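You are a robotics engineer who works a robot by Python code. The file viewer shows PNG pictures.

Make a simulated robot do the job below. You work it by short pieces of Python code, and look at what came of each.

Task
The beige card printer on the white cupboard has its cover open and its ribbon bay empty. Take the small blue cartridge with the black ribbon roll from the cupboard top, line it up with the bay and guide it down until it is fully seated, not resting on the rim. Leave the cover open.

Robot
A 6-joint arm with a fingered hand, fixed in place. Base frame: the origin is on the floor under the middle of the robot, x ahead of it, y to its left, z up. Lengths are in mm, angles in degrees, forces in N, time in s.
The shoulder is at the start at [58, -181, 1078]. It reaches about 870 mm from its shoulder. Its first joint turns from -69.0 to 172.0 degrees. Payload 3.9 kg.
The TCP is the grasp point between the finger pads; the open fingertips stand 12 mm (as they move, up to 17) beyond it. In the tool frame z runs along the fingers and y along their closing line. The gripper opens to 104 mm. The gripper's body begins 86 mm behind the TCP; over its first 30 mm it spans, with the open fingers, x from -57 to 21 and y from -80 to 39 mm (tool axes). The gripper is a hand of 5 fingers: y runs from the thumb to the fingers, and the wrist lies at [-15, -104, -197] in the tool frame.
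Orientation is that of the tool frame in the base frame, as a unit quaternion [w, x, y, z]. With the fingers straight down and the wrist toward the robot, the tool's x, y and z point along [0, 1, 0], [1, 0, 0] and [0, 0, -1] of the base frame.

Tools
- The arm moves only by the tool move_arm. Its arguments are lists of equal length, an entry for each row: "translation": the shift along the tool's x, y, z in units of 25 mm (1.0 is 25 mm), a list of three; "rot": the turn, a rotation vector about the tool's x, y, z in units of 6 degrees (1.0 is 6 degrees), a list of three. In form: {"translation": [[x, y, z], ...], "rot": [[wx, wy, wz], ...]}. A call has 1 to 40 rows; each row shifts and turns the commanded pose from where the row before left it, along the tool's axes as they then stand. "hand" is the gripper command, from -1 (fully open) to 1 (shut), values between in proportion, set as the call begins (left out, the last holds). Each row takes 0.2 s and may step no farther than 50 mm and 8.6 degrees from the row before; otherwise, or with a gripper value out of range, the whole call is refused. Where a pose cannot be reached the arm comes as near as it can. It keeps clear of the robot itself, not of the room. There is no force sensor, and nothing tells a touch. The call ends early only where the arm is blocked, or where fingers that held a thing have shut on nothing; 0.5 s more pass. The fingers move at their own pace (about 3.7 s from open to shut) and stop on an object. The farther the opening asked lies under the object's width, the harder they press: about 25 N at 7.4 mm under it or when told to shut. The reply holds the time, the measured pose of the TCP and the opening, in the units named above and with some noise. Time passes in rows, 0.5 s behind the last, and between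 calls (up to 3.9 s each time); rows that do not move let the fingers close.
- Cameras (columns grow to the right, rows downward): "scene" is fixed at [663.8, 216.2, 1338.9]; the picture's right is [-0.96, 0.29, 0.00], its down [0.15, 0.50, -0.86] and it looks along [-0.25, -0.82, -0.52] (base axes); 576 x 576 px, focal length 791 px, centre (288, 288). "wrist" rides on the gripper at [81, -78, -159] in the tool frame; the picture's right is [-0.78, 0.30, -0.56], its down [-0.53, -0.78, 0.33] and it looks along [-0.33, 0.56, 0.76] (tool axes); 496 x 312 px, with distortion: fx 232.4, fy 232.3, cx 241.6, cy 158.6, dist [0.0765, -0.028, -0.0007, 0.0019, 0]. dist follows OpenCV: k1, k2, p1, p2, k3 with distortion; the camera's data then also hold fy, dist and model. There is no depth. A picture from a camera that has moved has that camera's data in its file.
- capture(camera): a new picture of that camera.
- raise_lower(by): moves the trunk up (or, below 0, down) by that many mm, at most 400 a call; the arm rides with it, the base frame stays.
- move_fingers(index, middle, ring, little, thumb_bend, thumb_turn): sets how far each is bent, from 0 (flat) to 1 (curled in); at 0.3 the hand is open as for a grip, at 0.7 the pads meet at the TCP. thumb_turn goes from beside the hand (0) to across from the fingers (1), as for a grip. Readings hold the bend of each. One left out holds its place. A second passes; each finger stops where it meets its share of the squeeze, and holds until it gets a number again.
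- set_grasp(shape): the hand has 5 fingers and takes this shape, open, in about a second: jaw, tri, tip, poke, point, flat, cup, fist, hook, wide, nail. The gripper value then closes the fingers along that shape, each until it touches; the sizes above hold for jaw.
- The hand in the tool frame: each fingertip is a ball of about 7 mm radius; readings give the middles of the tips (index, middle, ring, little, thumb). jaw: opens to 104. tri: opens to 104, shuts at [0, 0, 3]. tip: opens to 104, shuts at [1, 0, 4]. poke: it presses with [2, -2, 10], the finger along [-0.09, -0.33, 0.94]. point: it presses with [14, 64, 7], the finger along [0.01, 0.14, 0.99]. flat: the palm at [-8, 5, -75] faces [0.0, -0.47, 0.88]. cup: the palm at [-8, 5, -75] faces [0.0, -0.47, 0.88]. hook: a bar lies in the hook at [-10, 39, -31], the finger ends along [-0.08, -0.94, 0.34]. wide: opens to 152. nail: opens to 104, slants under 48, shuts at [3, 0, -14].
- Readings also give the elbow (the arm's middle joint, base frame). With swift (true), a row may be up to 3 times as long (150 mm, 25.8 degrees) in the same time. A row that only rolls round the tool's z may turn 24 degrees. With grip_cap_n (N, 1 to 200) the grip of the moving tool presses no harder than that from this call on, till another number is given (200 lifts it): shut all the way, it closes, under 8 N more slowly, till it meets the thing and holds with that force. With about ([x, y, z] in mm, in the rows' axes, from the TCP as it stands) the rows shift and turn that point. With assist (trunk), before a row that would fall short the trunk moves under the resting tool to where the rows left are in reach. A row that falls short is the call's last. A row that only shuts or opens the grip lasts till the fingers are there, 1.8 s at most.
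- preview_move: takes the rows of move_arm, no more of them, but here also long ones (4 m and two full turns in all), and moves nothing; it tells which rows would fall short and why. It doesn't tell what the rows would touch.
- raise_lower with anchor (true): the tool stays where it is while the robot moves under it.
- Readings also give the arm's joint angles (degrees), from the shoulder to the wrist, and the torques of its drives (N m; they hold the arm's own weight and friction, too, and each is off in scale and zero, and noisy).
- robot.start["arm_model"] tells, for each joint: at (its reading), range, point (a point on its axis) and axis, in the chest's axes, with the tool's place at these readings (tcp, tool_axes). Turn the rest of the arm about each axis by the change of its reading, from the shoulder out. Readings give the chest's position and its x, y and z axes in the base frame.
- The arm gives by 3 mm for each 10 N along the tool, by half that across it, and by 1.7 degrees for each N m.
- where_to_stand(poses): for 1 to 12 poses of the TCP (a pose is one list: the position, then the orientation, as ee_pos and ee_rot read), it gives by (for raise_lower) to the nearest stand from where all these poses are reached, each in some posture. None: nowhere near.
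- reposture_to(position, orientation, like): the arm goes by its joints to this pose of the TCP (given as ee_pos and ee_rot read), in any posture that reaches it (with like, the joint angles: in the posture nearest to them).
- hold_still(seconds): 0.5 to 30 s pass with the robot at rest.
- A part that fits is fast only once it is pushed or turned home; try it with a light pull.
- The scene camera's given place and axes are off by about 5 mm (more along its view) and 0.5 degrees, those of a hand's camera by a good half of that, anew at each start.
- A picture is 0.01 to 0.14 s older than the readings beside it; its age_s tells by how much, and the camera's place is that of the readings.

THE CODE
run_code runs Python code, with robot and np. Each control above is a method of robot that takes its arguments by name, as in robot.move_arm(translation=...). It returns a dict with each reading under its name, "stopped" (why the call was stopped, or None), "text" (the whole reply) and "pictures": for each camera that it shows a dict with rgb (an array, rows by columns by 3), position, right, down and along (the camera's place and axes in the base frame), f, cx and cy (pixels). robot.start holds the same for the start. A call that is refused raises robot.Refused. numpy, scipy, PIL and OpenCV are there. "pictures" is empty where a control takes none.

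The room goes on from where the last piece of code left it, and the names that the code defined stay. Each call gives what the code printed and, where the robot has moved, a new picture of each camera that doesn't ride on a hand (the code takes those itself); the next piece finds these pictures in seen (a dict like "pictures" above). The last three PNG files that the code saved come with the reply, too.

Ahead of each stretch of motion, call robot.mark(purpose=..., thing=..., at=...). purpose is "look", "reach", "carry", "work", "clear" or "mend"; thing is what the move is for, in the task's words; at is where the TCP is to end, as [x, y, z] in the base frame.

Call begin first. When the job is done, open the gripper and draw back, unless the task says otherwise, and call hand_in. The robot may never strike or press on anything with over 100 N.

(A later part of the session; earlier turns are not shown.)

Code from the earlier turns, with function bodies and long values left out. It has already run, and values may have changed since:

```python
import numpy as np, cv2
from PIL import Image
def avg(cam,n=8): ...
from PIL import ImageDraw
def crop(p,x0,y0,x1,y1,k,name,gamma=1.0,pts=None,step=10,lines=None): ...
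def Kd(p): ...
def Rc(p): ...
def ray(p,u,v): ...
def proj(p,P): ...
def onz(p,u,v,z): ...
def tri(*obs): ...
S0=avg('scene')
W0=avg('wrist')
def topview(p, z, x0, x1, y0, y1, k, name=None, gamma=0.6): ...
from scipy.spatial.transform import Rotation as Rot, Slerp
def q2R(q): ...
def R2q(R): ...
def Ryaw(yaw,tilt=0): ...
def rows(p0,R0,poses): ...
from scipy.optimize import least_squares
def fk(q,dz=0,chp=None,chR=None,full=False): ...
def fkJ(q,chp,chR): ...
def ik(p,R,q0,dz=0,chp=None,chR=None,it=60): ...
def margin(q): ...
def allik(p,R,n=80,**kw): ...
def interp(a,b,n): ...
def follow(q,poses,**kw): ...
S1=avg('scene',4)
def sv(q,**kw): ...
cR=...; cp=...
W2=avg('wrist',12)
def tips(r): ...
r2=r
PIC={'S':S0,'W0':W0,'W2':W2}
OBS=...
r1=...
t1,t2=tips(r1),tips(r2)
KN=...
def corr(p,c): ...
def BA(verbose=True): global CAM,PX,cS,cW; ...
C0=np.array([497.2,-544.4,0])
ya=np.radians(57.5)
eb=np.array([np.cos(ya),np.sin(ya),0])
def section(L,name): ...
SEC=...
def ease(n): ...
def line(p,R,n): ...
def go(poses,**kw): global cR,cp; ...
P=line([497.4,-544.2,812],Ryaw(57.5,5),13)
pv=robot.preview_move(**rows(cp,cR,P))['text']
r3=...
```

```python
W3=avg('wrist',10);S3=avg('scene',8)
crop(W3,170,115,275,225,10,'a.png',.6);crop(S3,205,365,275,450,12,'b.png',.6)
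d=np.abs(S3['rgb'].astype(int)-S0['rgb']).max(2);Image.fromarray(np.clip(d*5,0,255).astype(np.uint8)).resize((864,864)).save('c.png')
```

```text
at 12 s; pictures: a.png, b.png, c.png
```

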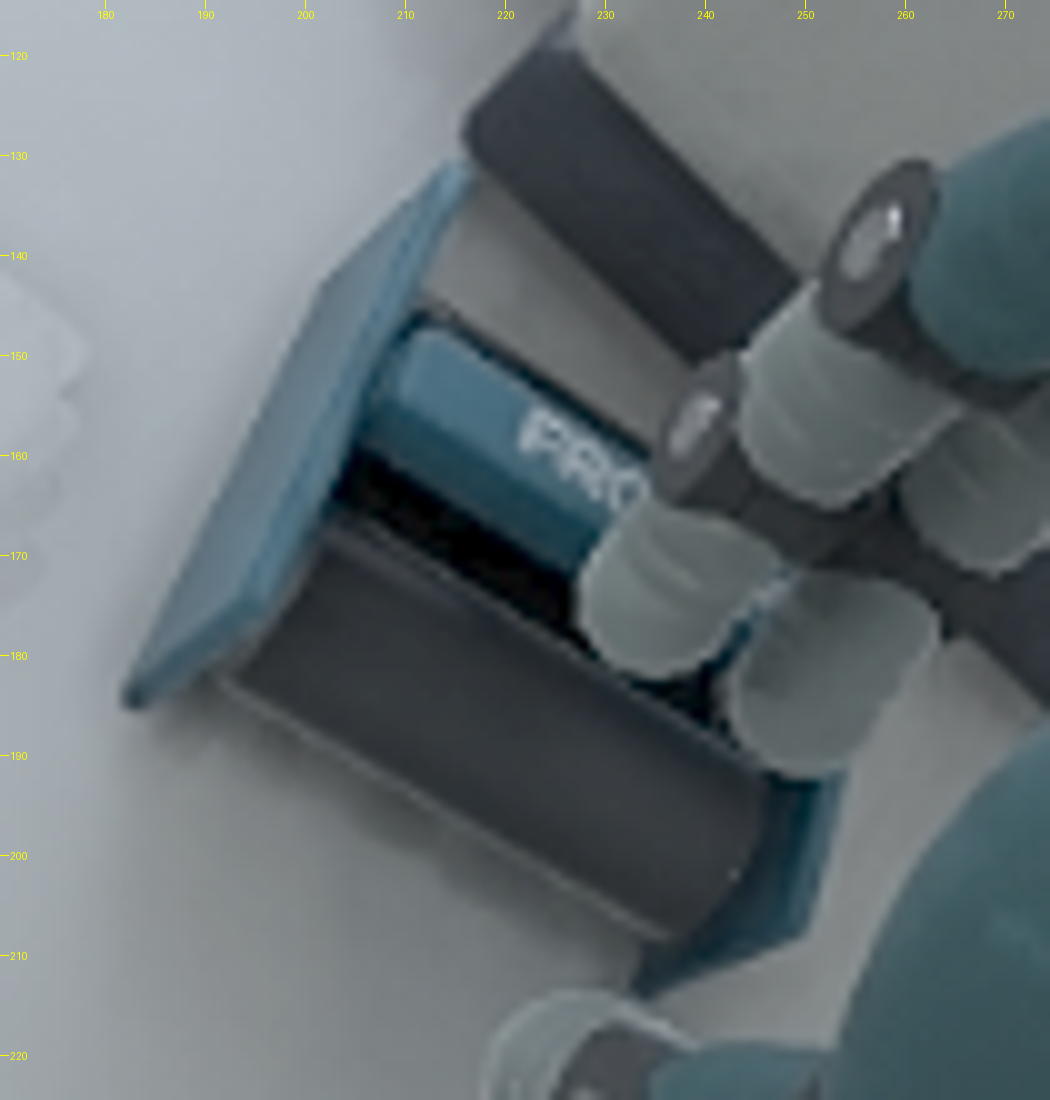

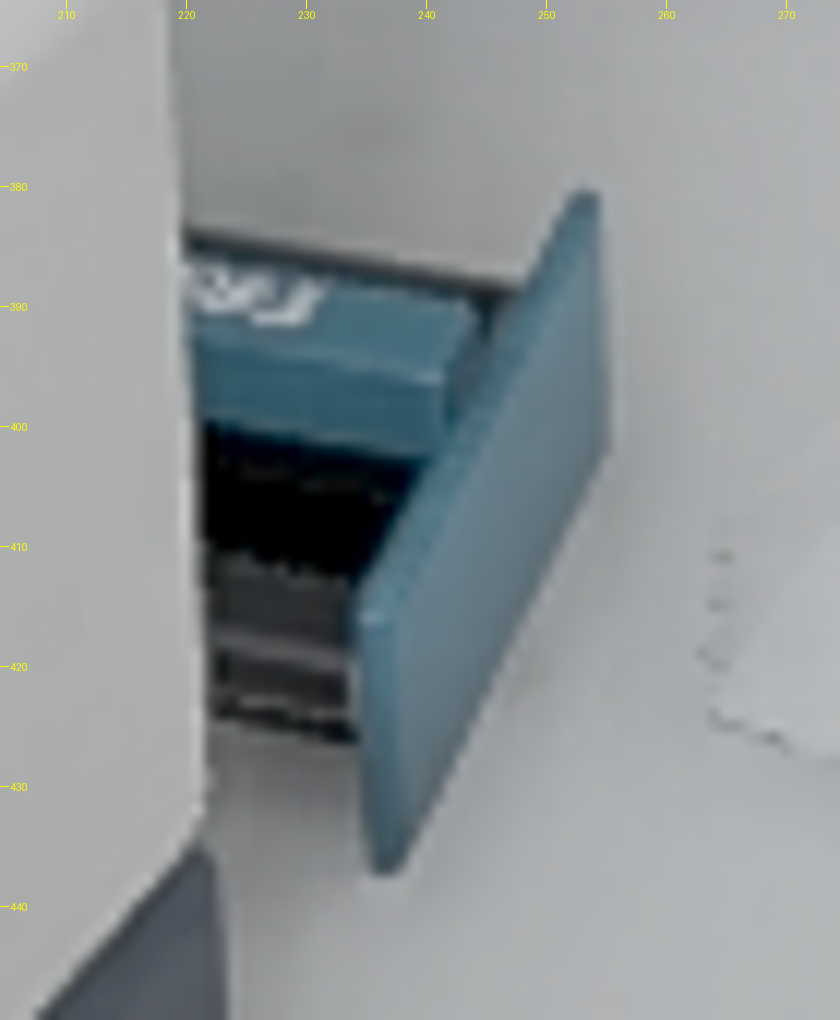

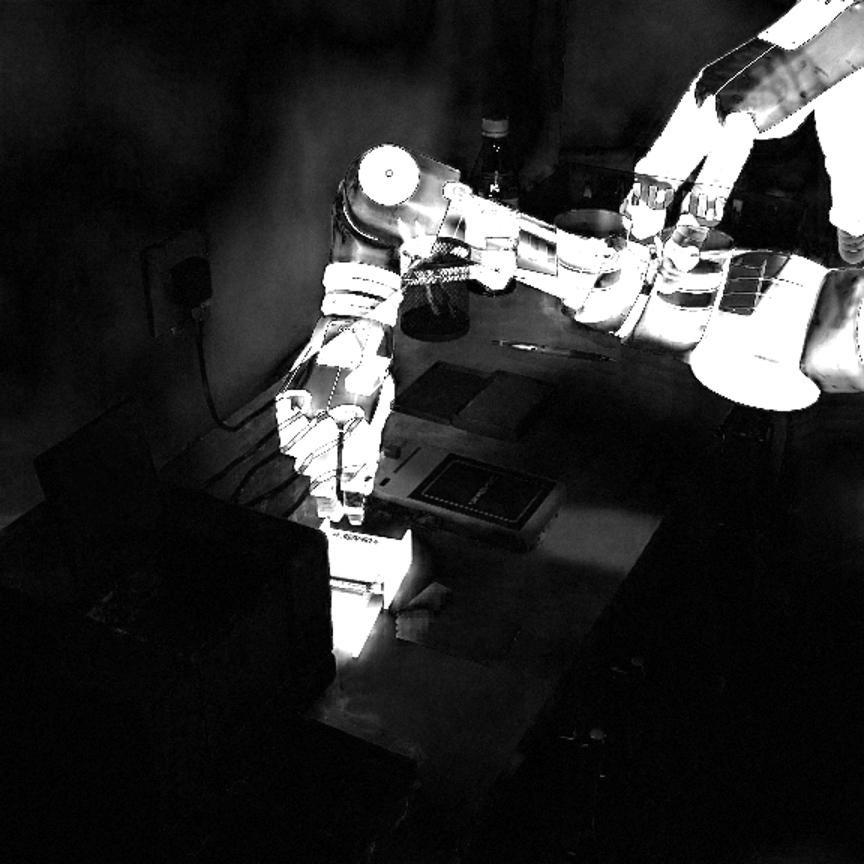

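```python
PIC['W3']=W3
OBS.update({'nLbt':{'S':(236,415.7),'W3':(215.3,131)},'nLft':{'S':(253.2,380.5),'W3':(195,174.7)},'nLfb':{'S':(255.3,402),'W3':(181.5,184.5)},'nLbb':{'S':(237.8,437.3),'W3':(201.5,143.5)},
'nbarLb':{'S':(241.3,396),'W3':(212.5,147)},'nbarLf':{'S':(244.2,390),'W3':(208.7,154.5)},'nF':{'S':(229.8,389.7),'W3':(223,157.5)}})
OBS['tray-']['W3']=(184,58.3);OBS['base-']['W3']=(215.3,128);OBS['ready']['W3']=(342.7,107);OBS['cupcorner']['W3']=(231,3.3);OBS['covertop+']['W3']=(458.5,18.5)
t3=tips(r3)
KN+= [('W3',t3[0],(235,174.6)),('W3',t3[1],(249.8,184.7)),('W3',t3[4],(226.8,223))]
BA()
print('Rft',onz(CAM['W3'],249,207.5,766.3))
crop(W3,260,0,496,160,5,'a.png',.7)
```

```text
cS [-5.81, -2.36, -2.42, 0.1, 0.18, 0.09] cW [-2.0, -0.09, -2.19, -0.46, 0.37, 0.07]
Lbt [ 485.3 -498.4  765.8] {'S': [0.1, 0.1], 'W2': [0.0, 0.0], 'W0': [0.3, -0.2]}
Lft [ 449.9 -553.8  765.3] {'S': [0.0, 0.0], 'W2': [0.0, 0.0]}
Lfb [ 449.4 -552.2  731.8] {'S': [-0.2, -0.1], 'W2': [-0.2, -0.1]}
Lbb [ 484.6 -498.4  733.8] {'S': [-0.0, -0.0], 'W2': [0.1, -0.0], 'W0': [-0.2, 0.2]}
Rft [ 509.5 -591.7  766.4] {'S': [0.2, 0.1], 'W2': [0.3, 0.1]}
Rbt [ 546.3 -537.5  763.1] {'W0': [0.1, -0.2], 'W2': [-0.1, 0.0]}
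barLb [ 473.3 -522.   772.8] {'S': [-0.3, -0.1], 'W2': [-0.4, -0.1]}
barLf [ 467.5 -531.   772.6] {'S': [-0.2, -0.1], 'W2': [-0.2, -0.1]}
v [ 511.1 -554.9  772.6] {'S': [0.1, 0.1], 'W2': [0.2, 0.1]}
F [ 483.3 -535.4  772.8] {'S': [0.0, 0.0], 'W2': [0.0, 0.0]}
tray+ [ 570.9 -260.9  741.9] {'S': [-0.2, -0.1], 'W0': [-0.1, -0.7], 'W2': [-1.1, 0.1]}
tray- [ 514.3 -320.   738.7] {'S': [-0.3, 0.1], 'W0': [0.5, 0.4], 'W2': [-0.1, 0.0], 'W3': [-0.2, -0.4]}
fronttop+ [ 643.6 -329.8  865.8] {'S': [0.1, 0.1], 'W0': [-0.2, 0.8], 'W2': [0.9, -0.2]}
slit+ [ 644.  -329.   785.2] {'S': [0.0, 0.0], 'W0': [0.1, -0.0]}
slit- [ 581.7 -390.7  784. ] {'S': [0.1, 0.1], 'W0': [0.3, -0.1]}
covertop+ [ 714.9 -403.9  974.1] {'S': [-0.1, -0.1], 'W0': [-0.2, 1.2], 'W2': [0.8, -0.2], 'W3': [-0.3, -0.1]}
base- [ 543.6 -428.1  739. ] {'S': [-0.0, 0.1], 'W0': [0.1, 0.5], 'W2': [-0.3, -0.0], 'W3': [0.4, -0.1]}
ready [ 616.6 -467.5  872.1] {'S': [0.3, 0.3], 'W2': [0.3, -0.1], 'W3': [0.2, 0.1]}
cupcorner [ 651.1 -117.3  729.6] {'W0': [0.5, -0.6], 'W2': [-0.1, 0.0], 'W3': [-0.5, 0.0]}
nLbt [ 522.4 -450.3  766.2] {'S': [-0.1, -0.0], 'W3': [-0.1, -0.0]}
nLft [ 487.3 -505.3  766.3] {'S': [0.3, 0.1], 'W3': [0.2, 0.1]}
nLfb [ 486.1 -504.8  734.2] {'S': [-0.2, -0.1], 'W3': [-0.2, -0.1]}
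nLbb [ 521.1 -451.   733.5] {'S': [0.1, 0.0], 'W3': [0.1, 0.0]}
nbarLb [ 510.  -475.   772.1] {'S': [-0.2, -0.1], 'W3': [-0.2, -0.1]}
nbarLf [ 503.8 -484.4  772. ] {'S': [0.1, 0.0], 'W3': [0.1, 0.0]}
nF [ 520.  -487.9  773.7] {'S': [-0.1, -0.0], 'W3': [-0.1, -0.0]}
S [1.2 0.1]
S [ 0.8 -0.6]
S [ 0.8 -0.7]
S [-0.9  0.1]
S [-0.2 -0.7]
W2 [-0.5  1. ]
W2 [0.3 0.2]
W2 [-0.3 -1.7]
W3 [-0.7  0.8]
W3 [ 0.7 -0.6]
W3 [-0.4  0.9]
Rft [ 546.8 -544.1  766.3]
at 12 s; pictures: a.png
```

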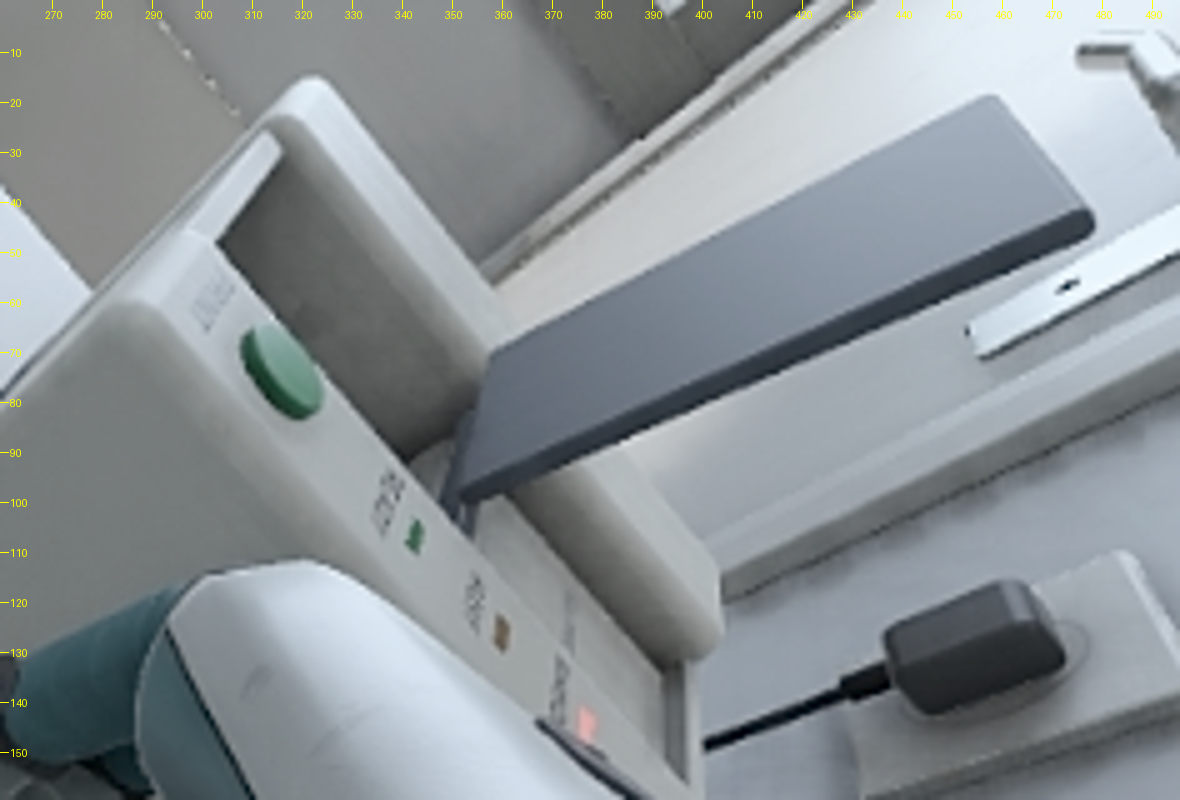

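```python
OBS.update({'button':{'S':(175.8,354.3),'W3':(316.7,72.7)},'covertop-':{'S':(88.7,264),'W3':(476.7,41.3)},'coverbot-':{'S':(115.3,355),'W3':(351.5,96.8)},'coverbot+':{'S':(57.5,403.5),'W3':(357.5,70.3),'W0':(263,102)},
'frontin+':{'S':(127.5,436.5),'W3':(316,30.3)},'busy':{'S':(116.3,335.8),'W3':(359.8,126)}})
OBS['fronttop+']['W3']=(312.5,25.5)
BA(False)
u=np.array([1,1,0])/2**.5;v=np.array([1,-1,0])/2**.5
UV=lambda P:np.array([P@u,P@v,P[2]])
for k in ['button','covertop-','covertop+','coverbot-','coverbot+','frontin+','fronttop+','slit+','slit-','busy','ready','base-','tray+','tray-']: print(k,PX[k],UV(PX[k]))
SC=CAM['S'];WC=CAM['W3']
print('side top edge',[UV(onz(SC,*a,869)) for a in ((130,325.5),(205,350))])
print('body side bottom',[UV(onz(CAM['W2'],*a,753)) for a in ((210,170),(250,207.5))],[UV(onz(WC,*a,753)) for a in ((229,121.5),(249,142))])
for nm,(a,b) in {'front in +':(126,437),'front out +':(132,440.5),'front in -':(182,383.5),'front out -':(188,387),'back -':(109,363),'back +':(56,408)}.items(): print(nm,UV(onz(SC,a,b,866)))
for z in (822,826,830): print(z,UV(onz(SC,113,392.5,z)),UV(onz(SC,155,408.5,z)),UV(onz(SC,82.5,419,z)))
R3=q2R(r3['ee_rot']);p3=np.array(r3['ee_pos'])
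T=lambda P:R3.T@(P-p3)
for nm,a,b in [('iPIP',(241.5,322),(256.8,138.3)),('iDIP',(241.7,337),(238.7,156.7))]:
    X,e=tri((SC,*a),(WC,*b));print(nm,T(X),e)
def onx(p,a,b,x):
    o,d=ray(p,a,b);o=T(o);d=R3.T@d;return o+d*(x-o[0])/d[0]
for x in (-4,-6,-8): print('mPIP',onx(SC,221.5,324.5,x))
```

```text
cS [-5.67, -2.43, -2.46, 0.09, 0.17, 0.07] cW [-1.85, -0.17, -2.72, -0.47, 0.35, 0.12]
button [ 584.7 -433.9  874.6] [106.7 720.2 874.6]
covertop- [ 655.1 -462.8  974.5] [136.  790.5 974.5]
covertop+ [ 714.9 -404.   974.2] [219.9 791.1 974.2]
coverbot- [ 642.8 -450.2  874.9] [136.2 772.9 874.9]
coverbot+ [ 702.8 -391.2  873.8] [220.3 773.6 873.8]
frontin+ [ 646.7 -336.3  865.6] [219.4 695.1 865.6]
fronttop+ [ 643.4 -329.6  865.6] [221.9 688.  865.6]
slit+ [ 643.9 -328.8  785.2] [222.8 687.8 785.2]
slit- [ 581.6 -390.7  783.8] [135.  687.5 783.8]
busy [ 637.7 -487.9  872.4] [105.9 795.9 872.4]
ready [ 616.7 -467.4  872.2] [105.5 766.6 872.2]
base- [ 543.6 -428.   739. ] [ 81.7 687.  739. ]
tray+ [ 570.9 -260.6  742. ] [219.4 587.9 742. ]
tray- [ 514.2 -319.7  738.8] [137.5 589.7 738.8]
side top edge [array([ 79.8, 798.6, 869. ]), array([ 80.3, 703. , 869. ])]
body side bottom [array([ 89. , 703.6, 753. ]), array([ 85.9, 814.2, 753. ])] [array([ 94.4, 694. , 753. ]), array([ 93.3, 733.3, 753. ])]
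front in + [220.9 695.6 866. ]
front out + [222.1 688.1 866. ]
front in - [134.1 694.9 866. ]
front out - [135.9 686.7 866. ]
back - [140.6 778.7 866. ]
back + [219.2 777.8 866. ]
822 [134.8 784.6 822. ] [135.5 730.5 822. ] [182.4 785.  822. ]
826 [138.5 781.  826. ] [139.3 727.4 826. ] [185.8 781.4 826. ]
830 [142.3 777.5 830. ] [143.  724.3 830. ] [189.2 777.9 830. ]
iPIP [ 19.6  35.8 -35.4] [0.1, 0.1]
iDIP [ 17.8  28.6 -11.5] [0.3, 0.3]
mPIP [ -4.   36.  -28.3]
mPIP [ -6.   30.6 -25.1]
mPIP [ -8.   25.1 -21.9]
at 12 s; pictures: none, as the robot has not moved
```

```python
def onu(p,a,b,uu):
    o,d=ray(p,a,b);return o+d*(uu-o@u)/(d@u)
print('hub',UV(onu(SC,131,388.5,135.5)))
C1=np.array([534.6,-497.2,0]);YAW=57.3;TILT=6
robot.mark(purpose='reach',thing='blue ribbon cartridge',at=[535.3,-497.8,773])
r=robot.set_grasp(shape='tip');print(r['fingertips'],r['bend'])
tR=Ryaw(YAW,TILT);tp=C1+[0,0,792]-tR[:,0]*1.0
P=line(tp,tR,14)
pv=robot.preview_move(**rows(cp,cR,P))['text'];print(pv)
assert pv.startswith('every')
r4=go(P,hand=0.52)
W4=avg('wrist',10);S4=avg('scene',6)
crop(W4,160,110,310,270,7,'a.png',.6,pts=proj(corr(W4,cW),tips(r4)));crop(S4,150,260,290,450,5,'b.png',.6,pts=proj(CAM['S'],tips(r4)))
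crop(W4,0,0,496,312,2,'c.png',.7,step=50)
```

```text
hub [135.5 758.8 837.3]
[[1.3, 58.6, 1.5], [-8.7, -2.5, -43.0], [-25.0, -7.8, -55.6], [-36.5, -8.1, -61.6], [0.2, -57.6, 2.9]] [0.32, 0.9, 0.95, 0.96, 0.34, 0.98]
every row is in reach
fingertips at the last pose, as now bent (base frame): [[566.0, -449.0, 796.0], [539.0, -509.0, 834.0], [549.0, -523.0, 847.0], [559.0, -530.0, 853.0], [504.0, -547.0, 784.0]]
time: 17.3
ee_pos: [534.6, -496.6, 791.2]
ee_rot: [0.012, 0.281, 0.958, 0.05]
grip_width: 27.0
shape: tip
bend: [0.6, 0.93, 0.95, 0.96, 0.6, 1.0]
fingertips: [[1.0, 20.1, 3.5], [-8.4, -3.7, -47.1], [-25.0, -7.8, -55.6], [-36.0, -8.7, -62.4], [0.1, -20.5, 3.3]]
joint angles: [50.3, 50.1, 0.0, 63.8, 81.3, -97.8, -67.6]
joint torques: [13.33, 11.74, -0.17, 5.72, 0.16, 0.42, 0.06]
elbow: [214.1, -433.5, 931.9]
joints allow a turn about the tool's z of: [160.0, -20.0]
trunk travel left (down, up): [-192.0, 265.0]
chest position: [20.7, -5.2, 1085.4]
chest axes: [[0.9827, 0.0008, -0.1851], [0.0, 1.0, 0.0041], [0.1851, -0.004, 0.9827]]
stopped None err [-0.8  1.1 -0.8] [0.1 0.3 0. ]
at 17 s; pictures: scene, a.png, b.png, c.png
```

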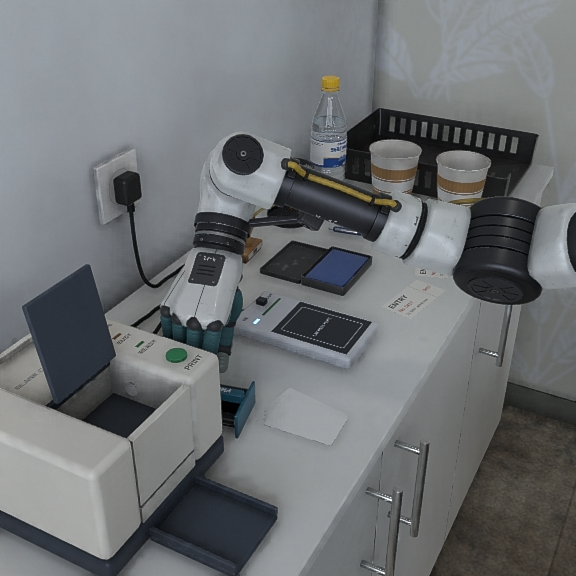

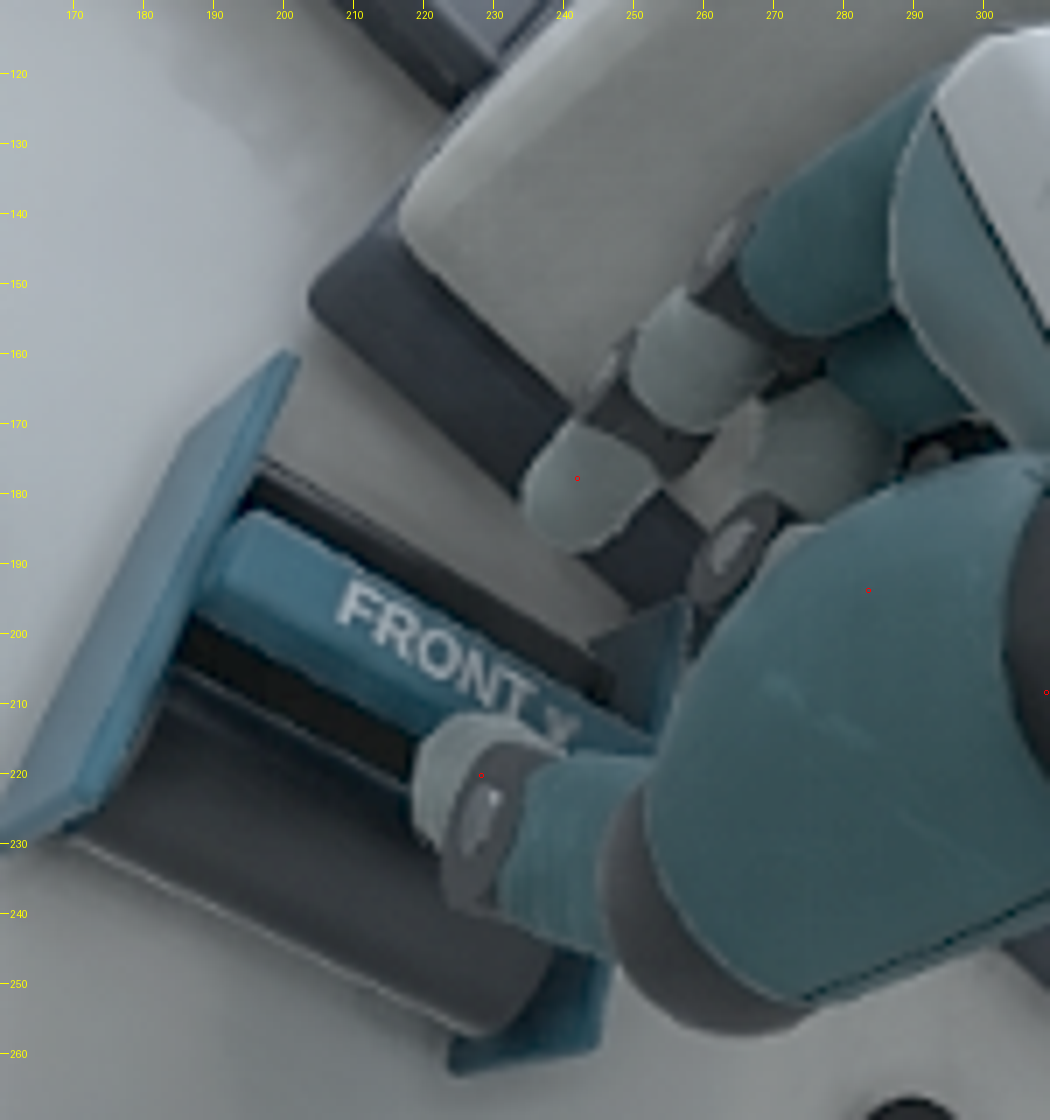

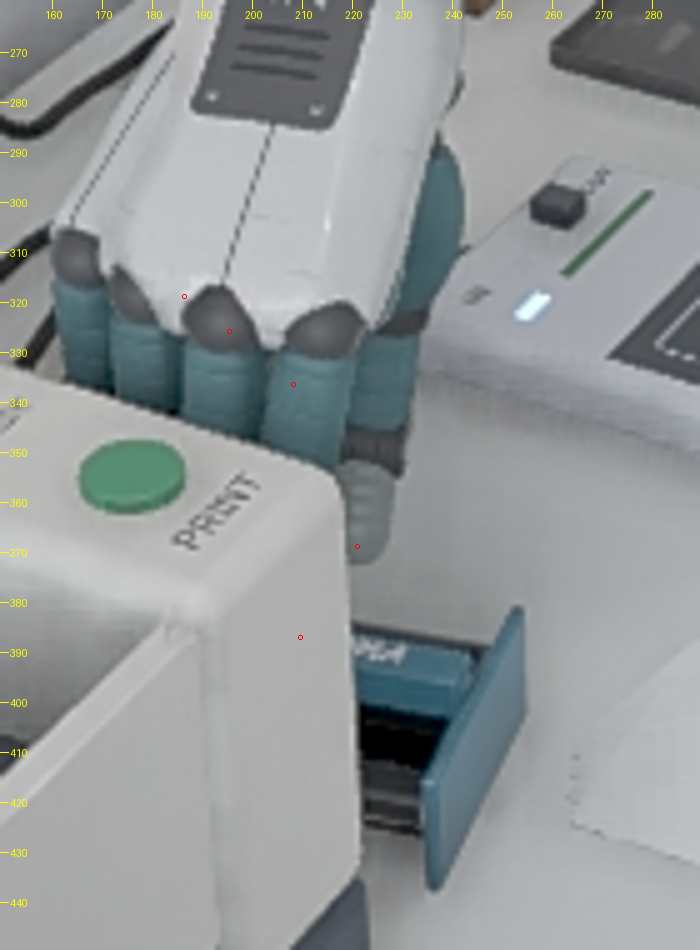

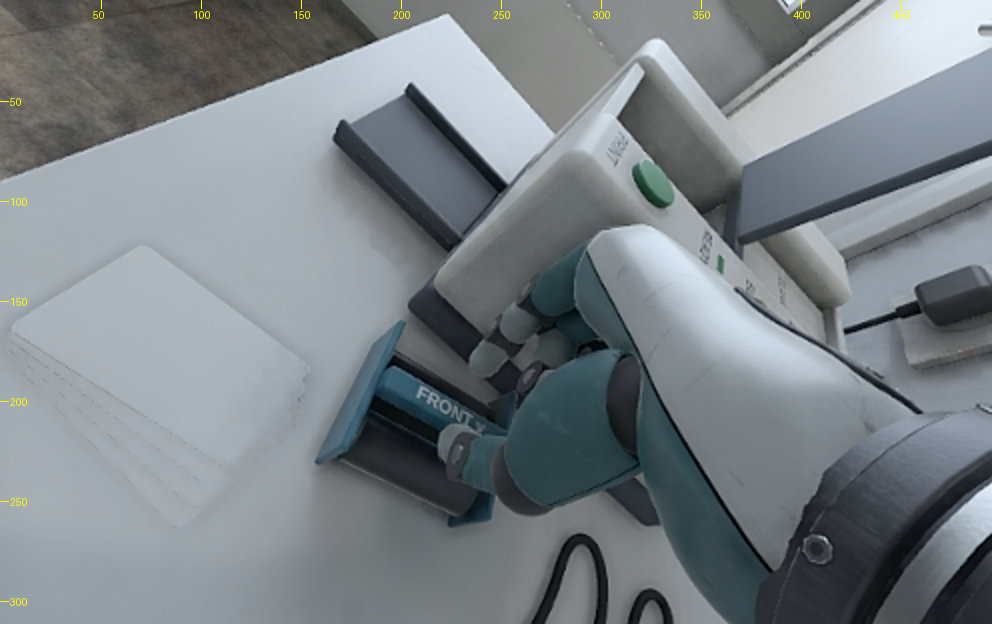

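```python
PIC['W4']=W4
for k,uv in {'nLbt':(201,160),'nLft':(171.5,223.7),'nLfb':(157,231),'nLbb':(186,171),'nbarLb':(196,182.3),'nbarLf':(190.7,193),'nF':(209.8,196),'base-':(203,152.7),'button':(326.7,90.7),'coverbot-':(370.3,118.5),'coverbot+':(371.5,82.5)}.items(): OBS[k]['W4']=uv
OBS['nRft']={'W3':(249,207.5),'W4':(243.7,258.7)}
t4=tips(r4);KN+=[('W4',t4[0],(241.8,180.7)),('W4',t4[4],(227.7,221))]
BA(False)
for k in PX:
    if k[0]=='n': print(k,PX[k],{c:(proj(CAM[c],PX[k])[0]-uv).round(1).tolist() for c,uv in OBS[k].items()})
print('Rbt',onz(CAM['W4'],257.5,195,766),'Rft',onz(CAM['W4'],243.7,258.7,766))
def box(x0,x1,y0,y1,z0,z1):
    c=np.array([[x,y,z] for x in (x0,x1) for y in (y0,y1) for z in (z0,z1)],float)
    return [c[[i,j]] for i in range(8) for j in range(i+1,8) if bin(i^j).count('1')==1]
# cartridge frame: x = to its R plate, y = back, z up, origin bottom centre
MODEL=box(-37,-34,-33,33,0,33)+box(34,37,-33,33,0,33)+box(-33,33,-6,6,30,40)
def Rz(a): return Rot.from_euler('z',a,degrees=True).as_matrix()
def wire(p,pos,R,M=None): return [proj(p,pos+e@R.T) for e in (M or MODEL)]
crop(W4,150,150,270,270,9,'a.png',.6,lines=wire(CAM['W4'],C1+[0,0,733],Rz(YAW-90)))
C0=C1
section([('S',(235,386),'front roll top','red'),('W4',(198,243.5),'front roll f','red'),('W4',(200,213.5),'front roll b','red'),('W3',(213,196.5),'front roll f','orange'),('W3',(218,174.7),'front roll b','orange'),('S',(232,394.7),'bar back top','blue'),('S',(232,401.3),'bar bot','blue'),('S',(237,389.2),'bar f top','blue'),('W4',(215,192.7),'bar b','blue'),('W4',(203,199.5),'bar f top','blue'),('W4',(203,205.7),'bar f bot','blue')],'b.png')
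print(t4)
```

```text
cS [-5.7, -1.28, -2.25, 0.16, 0.19, -0.04] cW [-1.1, -1.19, -2.84, -0.63, 0.21, 0.11]
nLbt [ 521.8 -450.4  765.7] {'S': [-0.1, -0.1], 'W3': [-0.3, 0.1], 'W4': [0.1, -0.1]}
nLft [ 486.4 -505.6  765.8] {'S': [0.4, -0.0], 'W3': [-0.2, 0.6], 'W4': [0.3, -0.3]}
nLfb [ 485.6 -505.   733.9] {'S': [-0.3, -0.1], 'W3': [-0.1, 0.1], 'W4': [-0.2, -0.1]}
nLbb [ 520.5 -450.   733.8] {'S': [0.1, 0.1], 'W3': [0.3, -0.9], 'W4': [-0.1, 0.8]}
nbarLb [ 509.4 -474.9  771.8] {'S': [-0.2, -0.1], 'W3': [-0.4, -0.1], 'W4': [0.2, 0.0]}
nbarLf [ 503.1 -484.2  771.7] {'S': [0.2, 0.1], 'W3': [-0.2, -0.1], 'W4': [0.3, 0.1]}
nF [ 519.5 -488.   773.3] {'S': [-0.2, -0.1], 'W3': [-0.2, 0.2], 'W4': [0.0, -0.2]}
nRft [ 547.9 -544.   764.2] {'W3': [0.0, 0.0], 'W4': [-0.0, -0.0]}
Rbt [ 581.6 -488.6  766. ] Rft [ 546.6 -543.9  766. ]
[[ 544.7 -478.9  789.8]
 [ 537.3 -508.4  837.6]
 [ 548.6 -521.6  845.6]
 [ 557.  -528.9  852.2]
 [ 523.7 -513.4  785.8]]
at 17 s; pictures: a.png, b.png
```

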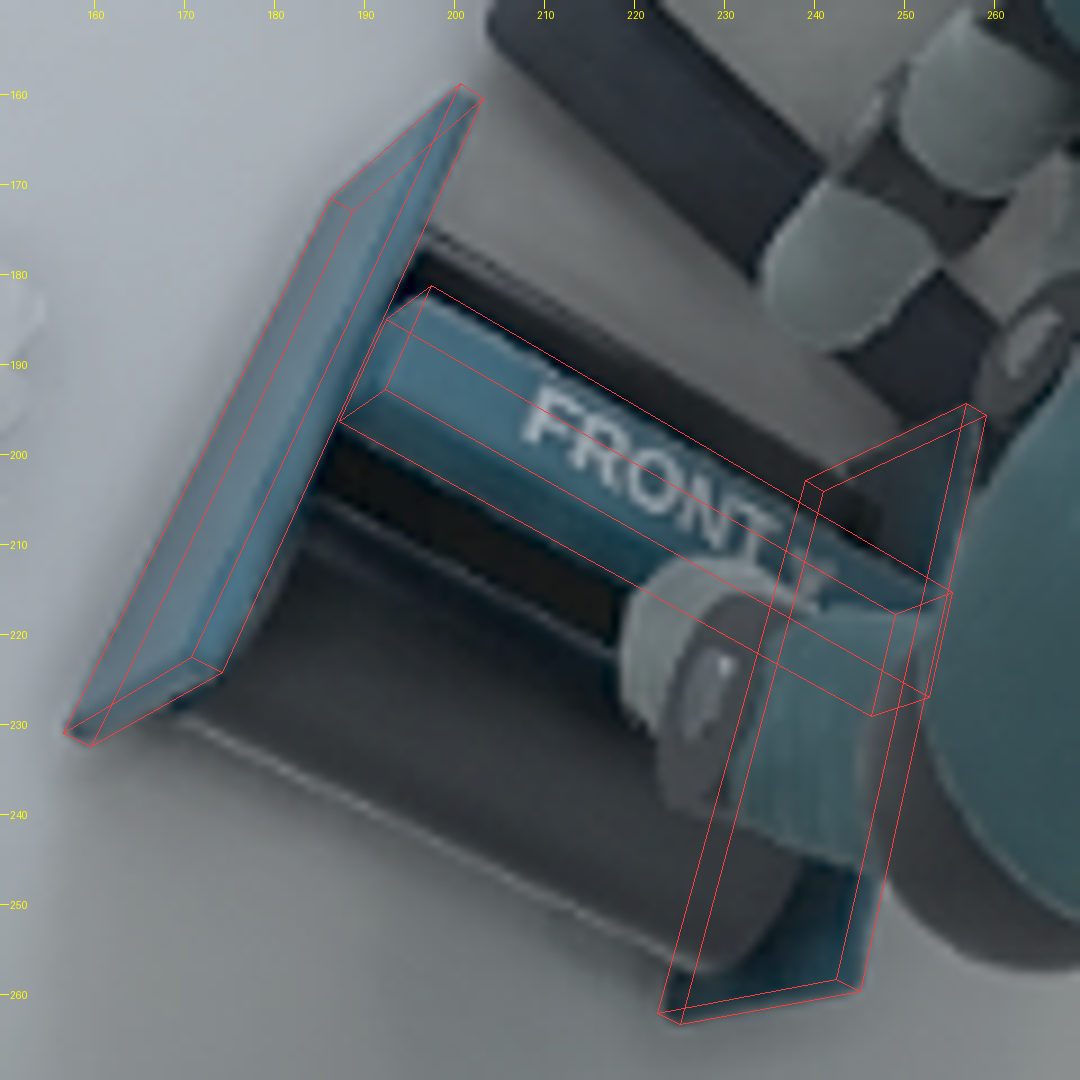

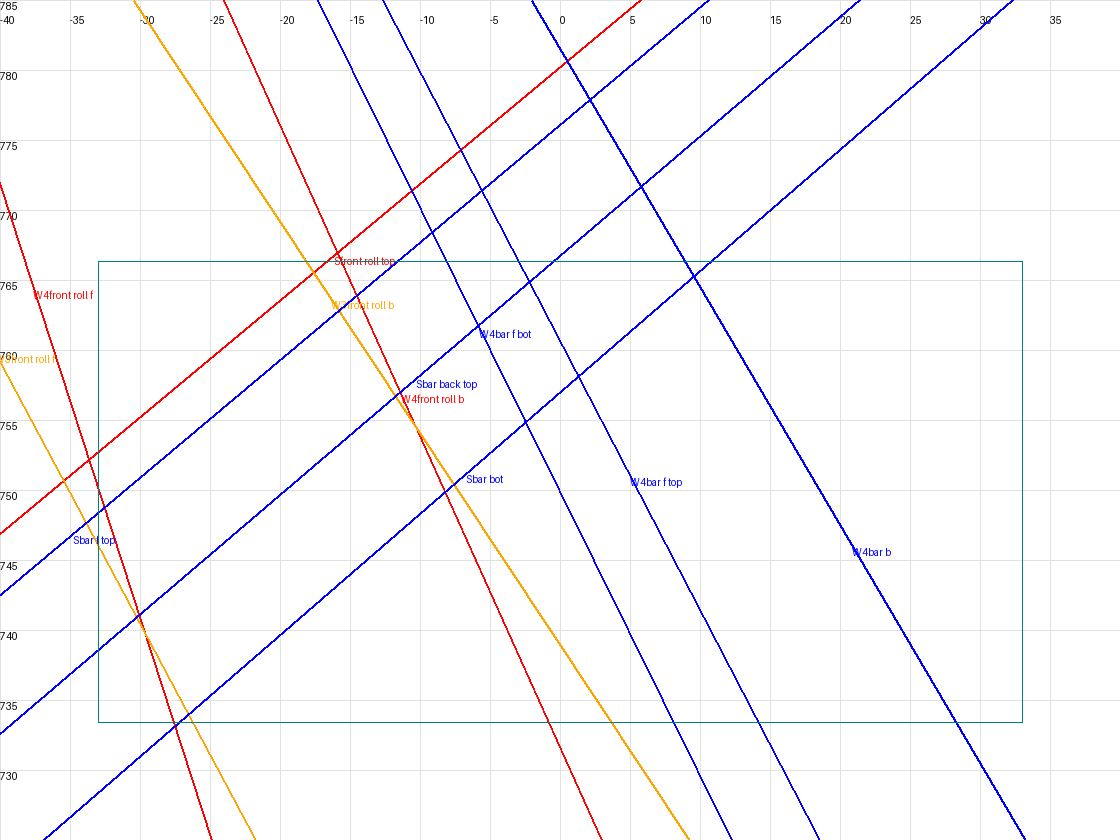

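```python
TILT=4
robot.mark(purpose='reach',thing='blue ribbon cartridge',at=[535.2,-498.2,772.2])
r5=go(line([535.2,-498.2,772.2],Ryaw(YAW,TILT),5),hand=0.6)
W5=avg('wrist',6)
MODEL=box(-37,-34,-33,33,0,33)+box(34,37,-33,33,0,33)+box(-33,33,-6,6,29,39)
C1=np.array([534.4,-497.3,0])
print(tips(r5)[[0,4]])
crop(W5,160,130,300,260,7,'a.png',.6,lines=wire(corr(W5,cW),C1+[0,0,733],Rz(YAW-90)))
S5=avg('scene',4)
dd=np.abs(S5['rgb'][400:440,232:258].astype(float)-S4['rgb'][400:440,232:258]).mean();print('change',dd)
if dd<6:
    r6=go([(cp,cR)],hand=1,grip_cap_n=14)
    W6=avg('wrist',8)
    print(tips(r6)[[0,4]])
    crop(W6,160,130,300,260,7,'b.png',.6,lines=wire(corr(W6,cW),C1+[0,0,733],Rz(YAW-90)))
```

```text
time: 18.8
ee_pos: [537.0, -498.5, 772.5]
ee_rot: [0.01, 0.281, 0.959, 0.035]
grip_width: 22.2
shape: tip
bend: [0.62, 0.93, 0.95, 0.96, 0.61, 1.0]
fingertips: [[-0.2, 16.6, 4.2], [-8.4, -3.7, -47.1], [-24.8, -7.0, -54.9], [-36.0, -8.7, -62.4], [0.2, -18.7, 1.8]]
joint angles: [49.7, 48.5, 0.0, 62.6, 78.2, -97.0, -69.3]
joint torques: [14.55, 11.56, 0.11, 5.34, -0.01, 0.21, -0.07]
elbow: [218.9, -426.8, 925.5]
joints allow a turn about the tool's z of: [170.0, -20.0]
trunk travel left (down, up): [-192.0, 265.0]
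chest position: [20.6, -5.1, 1085.4]
chest axes: [[0.9827, 0.0008, -0.185], [0.0, 1.0, 0.0041], [0.185, -0.004, 0.9827]]
stopped None err [ 1.8 -0.3  0.3] [ 0.2 -0.1  0. ]
[[ 546.3 -484.4  769.5]
 [ 526.8 -514.   769.3]]
change 0.5932692307692308
time: 20.3
ee_pos: [537.0, -498.6, 772.4]
ee_rot: [0.01, 0.281, 0.959, 0.035]
grip_width: 8.5
shape: tip
bend: [0.68, 0.97, 0.99, 1.0, 0.66, 1.0]
fingertips: [[0.2, 9.2, 4.0], [-7.8, -4.1, -54.1], [-25.1, -6.1, -60.9], [-36.3, -7.6, -66.7], [-0.6, -12.1, 1.7]]
joint angles: [49.7, 48.5, 0.0, 62.6, 78.2, -96.9, -69.3]
joint torques: [13.88, 11.6, -0.02, 5.75, 0.06, 0.29, -0.01]
elbow: [218.9, -426.8, 925.5]
joints allow a turn about the tool's z of: [170.0, -20.0]
trunk travel left (down, up): [-192.0, 265.0]
chest position: [20.7, -5.2, 1085.4]
chest axes: [[0.9827, 0.0008, -0.1851], [0.0, 1.0, 0.0041], [0.1851, -0.0041, 0.9827]]
stopped None err [ 1.8 -0.4  0.2] [ 0.2 -0.1  0. ]
[[ 541.9 -490.5  769.1]
 [ 531.1 -509.   769.8]]
at 20 s; pictures: scene, a.png, b.png
```

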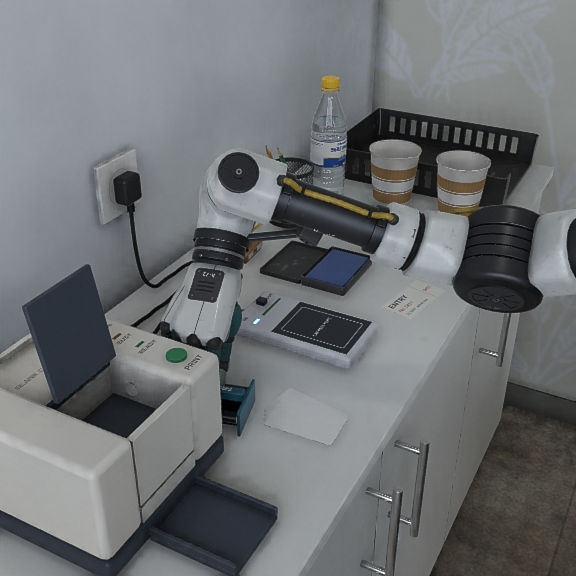

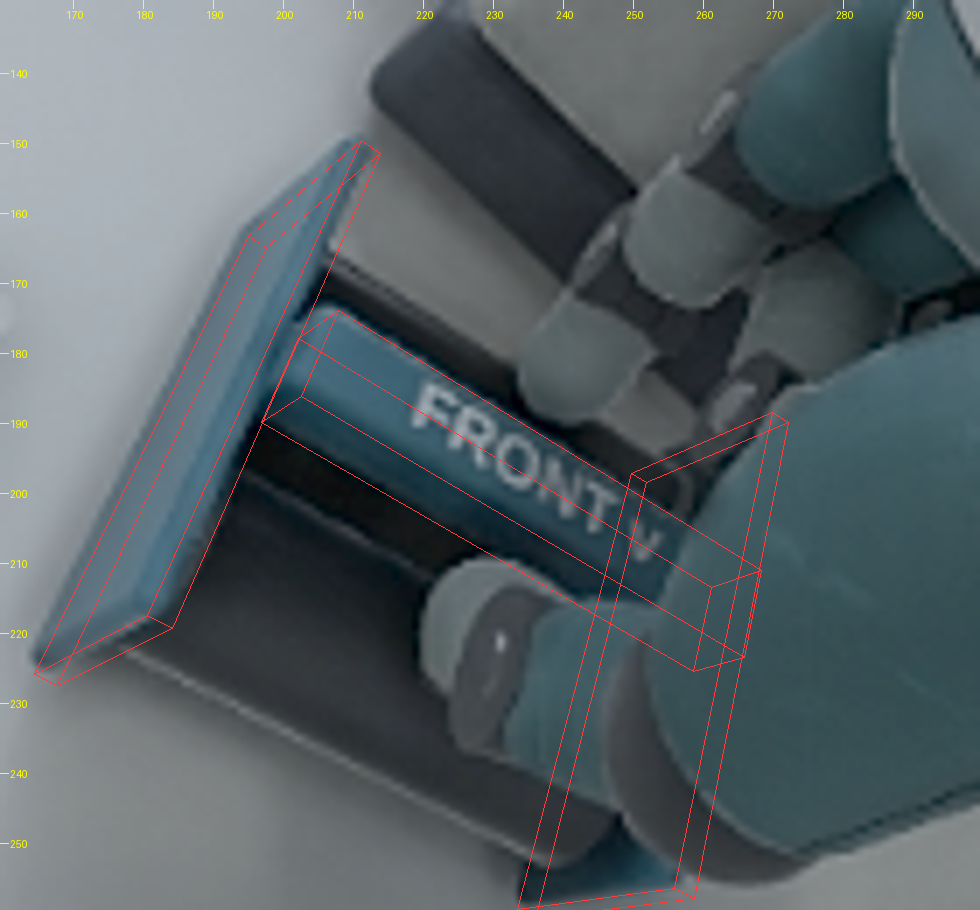

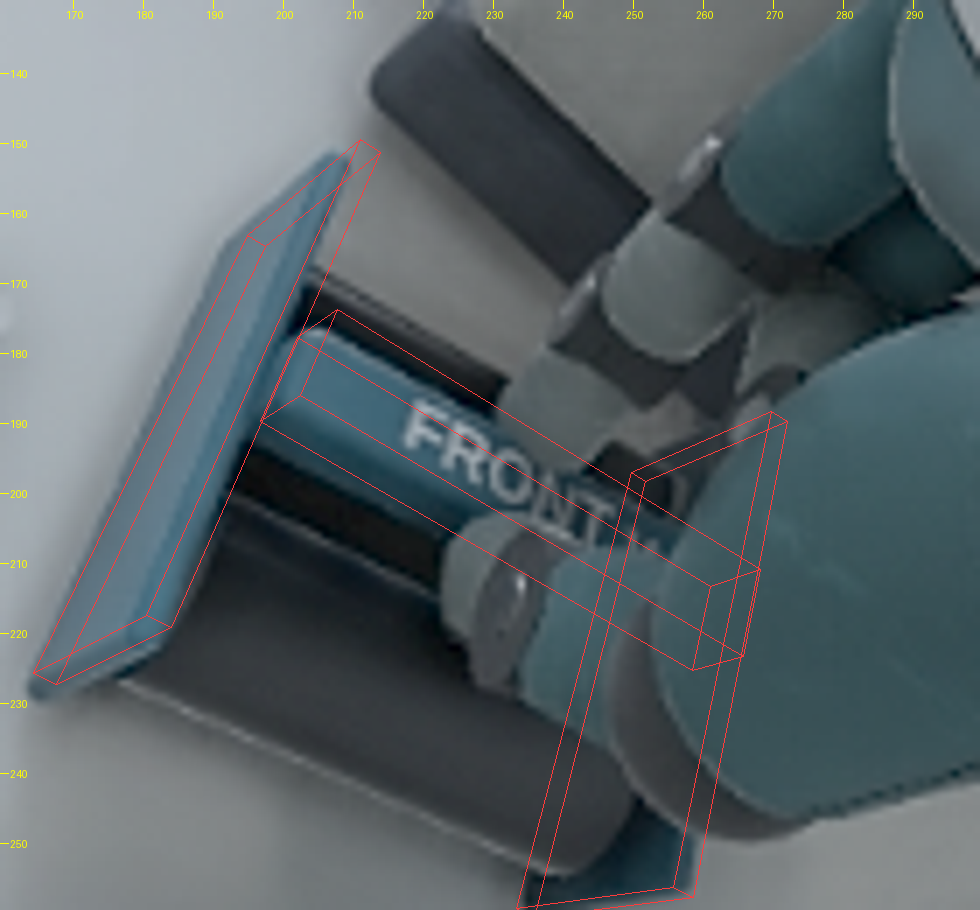

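```python
robot.mark(purpose='carry',thing='blue ribbon cartridge',at=[645,-393,861])
r7=go(line(cp+[-3,-4,32],cR,6))
W7=avg('wrist',8);S7=avg('scene',6)
crop(W6,150,135,290,275,7,'a.png',.6);crop(W7,150,135,290,275,7,'b.png',.6);crop(S7,190,330,290,440,8,'c.png',.6)
```

```text
time: 21.9
ee_pos: [531.6, -502.2, 803.8]
ee_rot: [0.01, 0.281, 0.959, 0.035]
grip_width: 8.1
shape: tip
bend: [0.68, 1.0, 1.0, 1.0, 0.66, 1.0]
fingertips: [[0.2, 9.2, 4.0], [-8.4, -2.0, -57.9], [-25.4, -5.3, -65.1], [-37.2, -4.8, -70.7], [-0.6, -12.1, 1.7]]
joint angles: [50.9, 50.7, 0.0, 65.3, 80.2, -99.3, -66.2]
joint torques: [13.4, 12.15, 0.31, 5.48, 0.16, 0.35, 0.06]
elbow: [216.8, -436.9, 937.1]
joints allow a turn about the tool's z of: [160.0, -20.0]
trunk travel left (down, up): [-192.0, 265.0]
chest position: [20.7, -5.2, 1085.4]
chest axes: [[0.9827, 0.0008, -0.1851], [0.0, 1.0, 0.0042], [0.1851, -0.0041, 0.9827]]
stopped None err [-0.6  0.  -0.4] [ 0.2 -0.1  0. ]
at 22 s; pictures: scene, a.png, b.png, c.png
```

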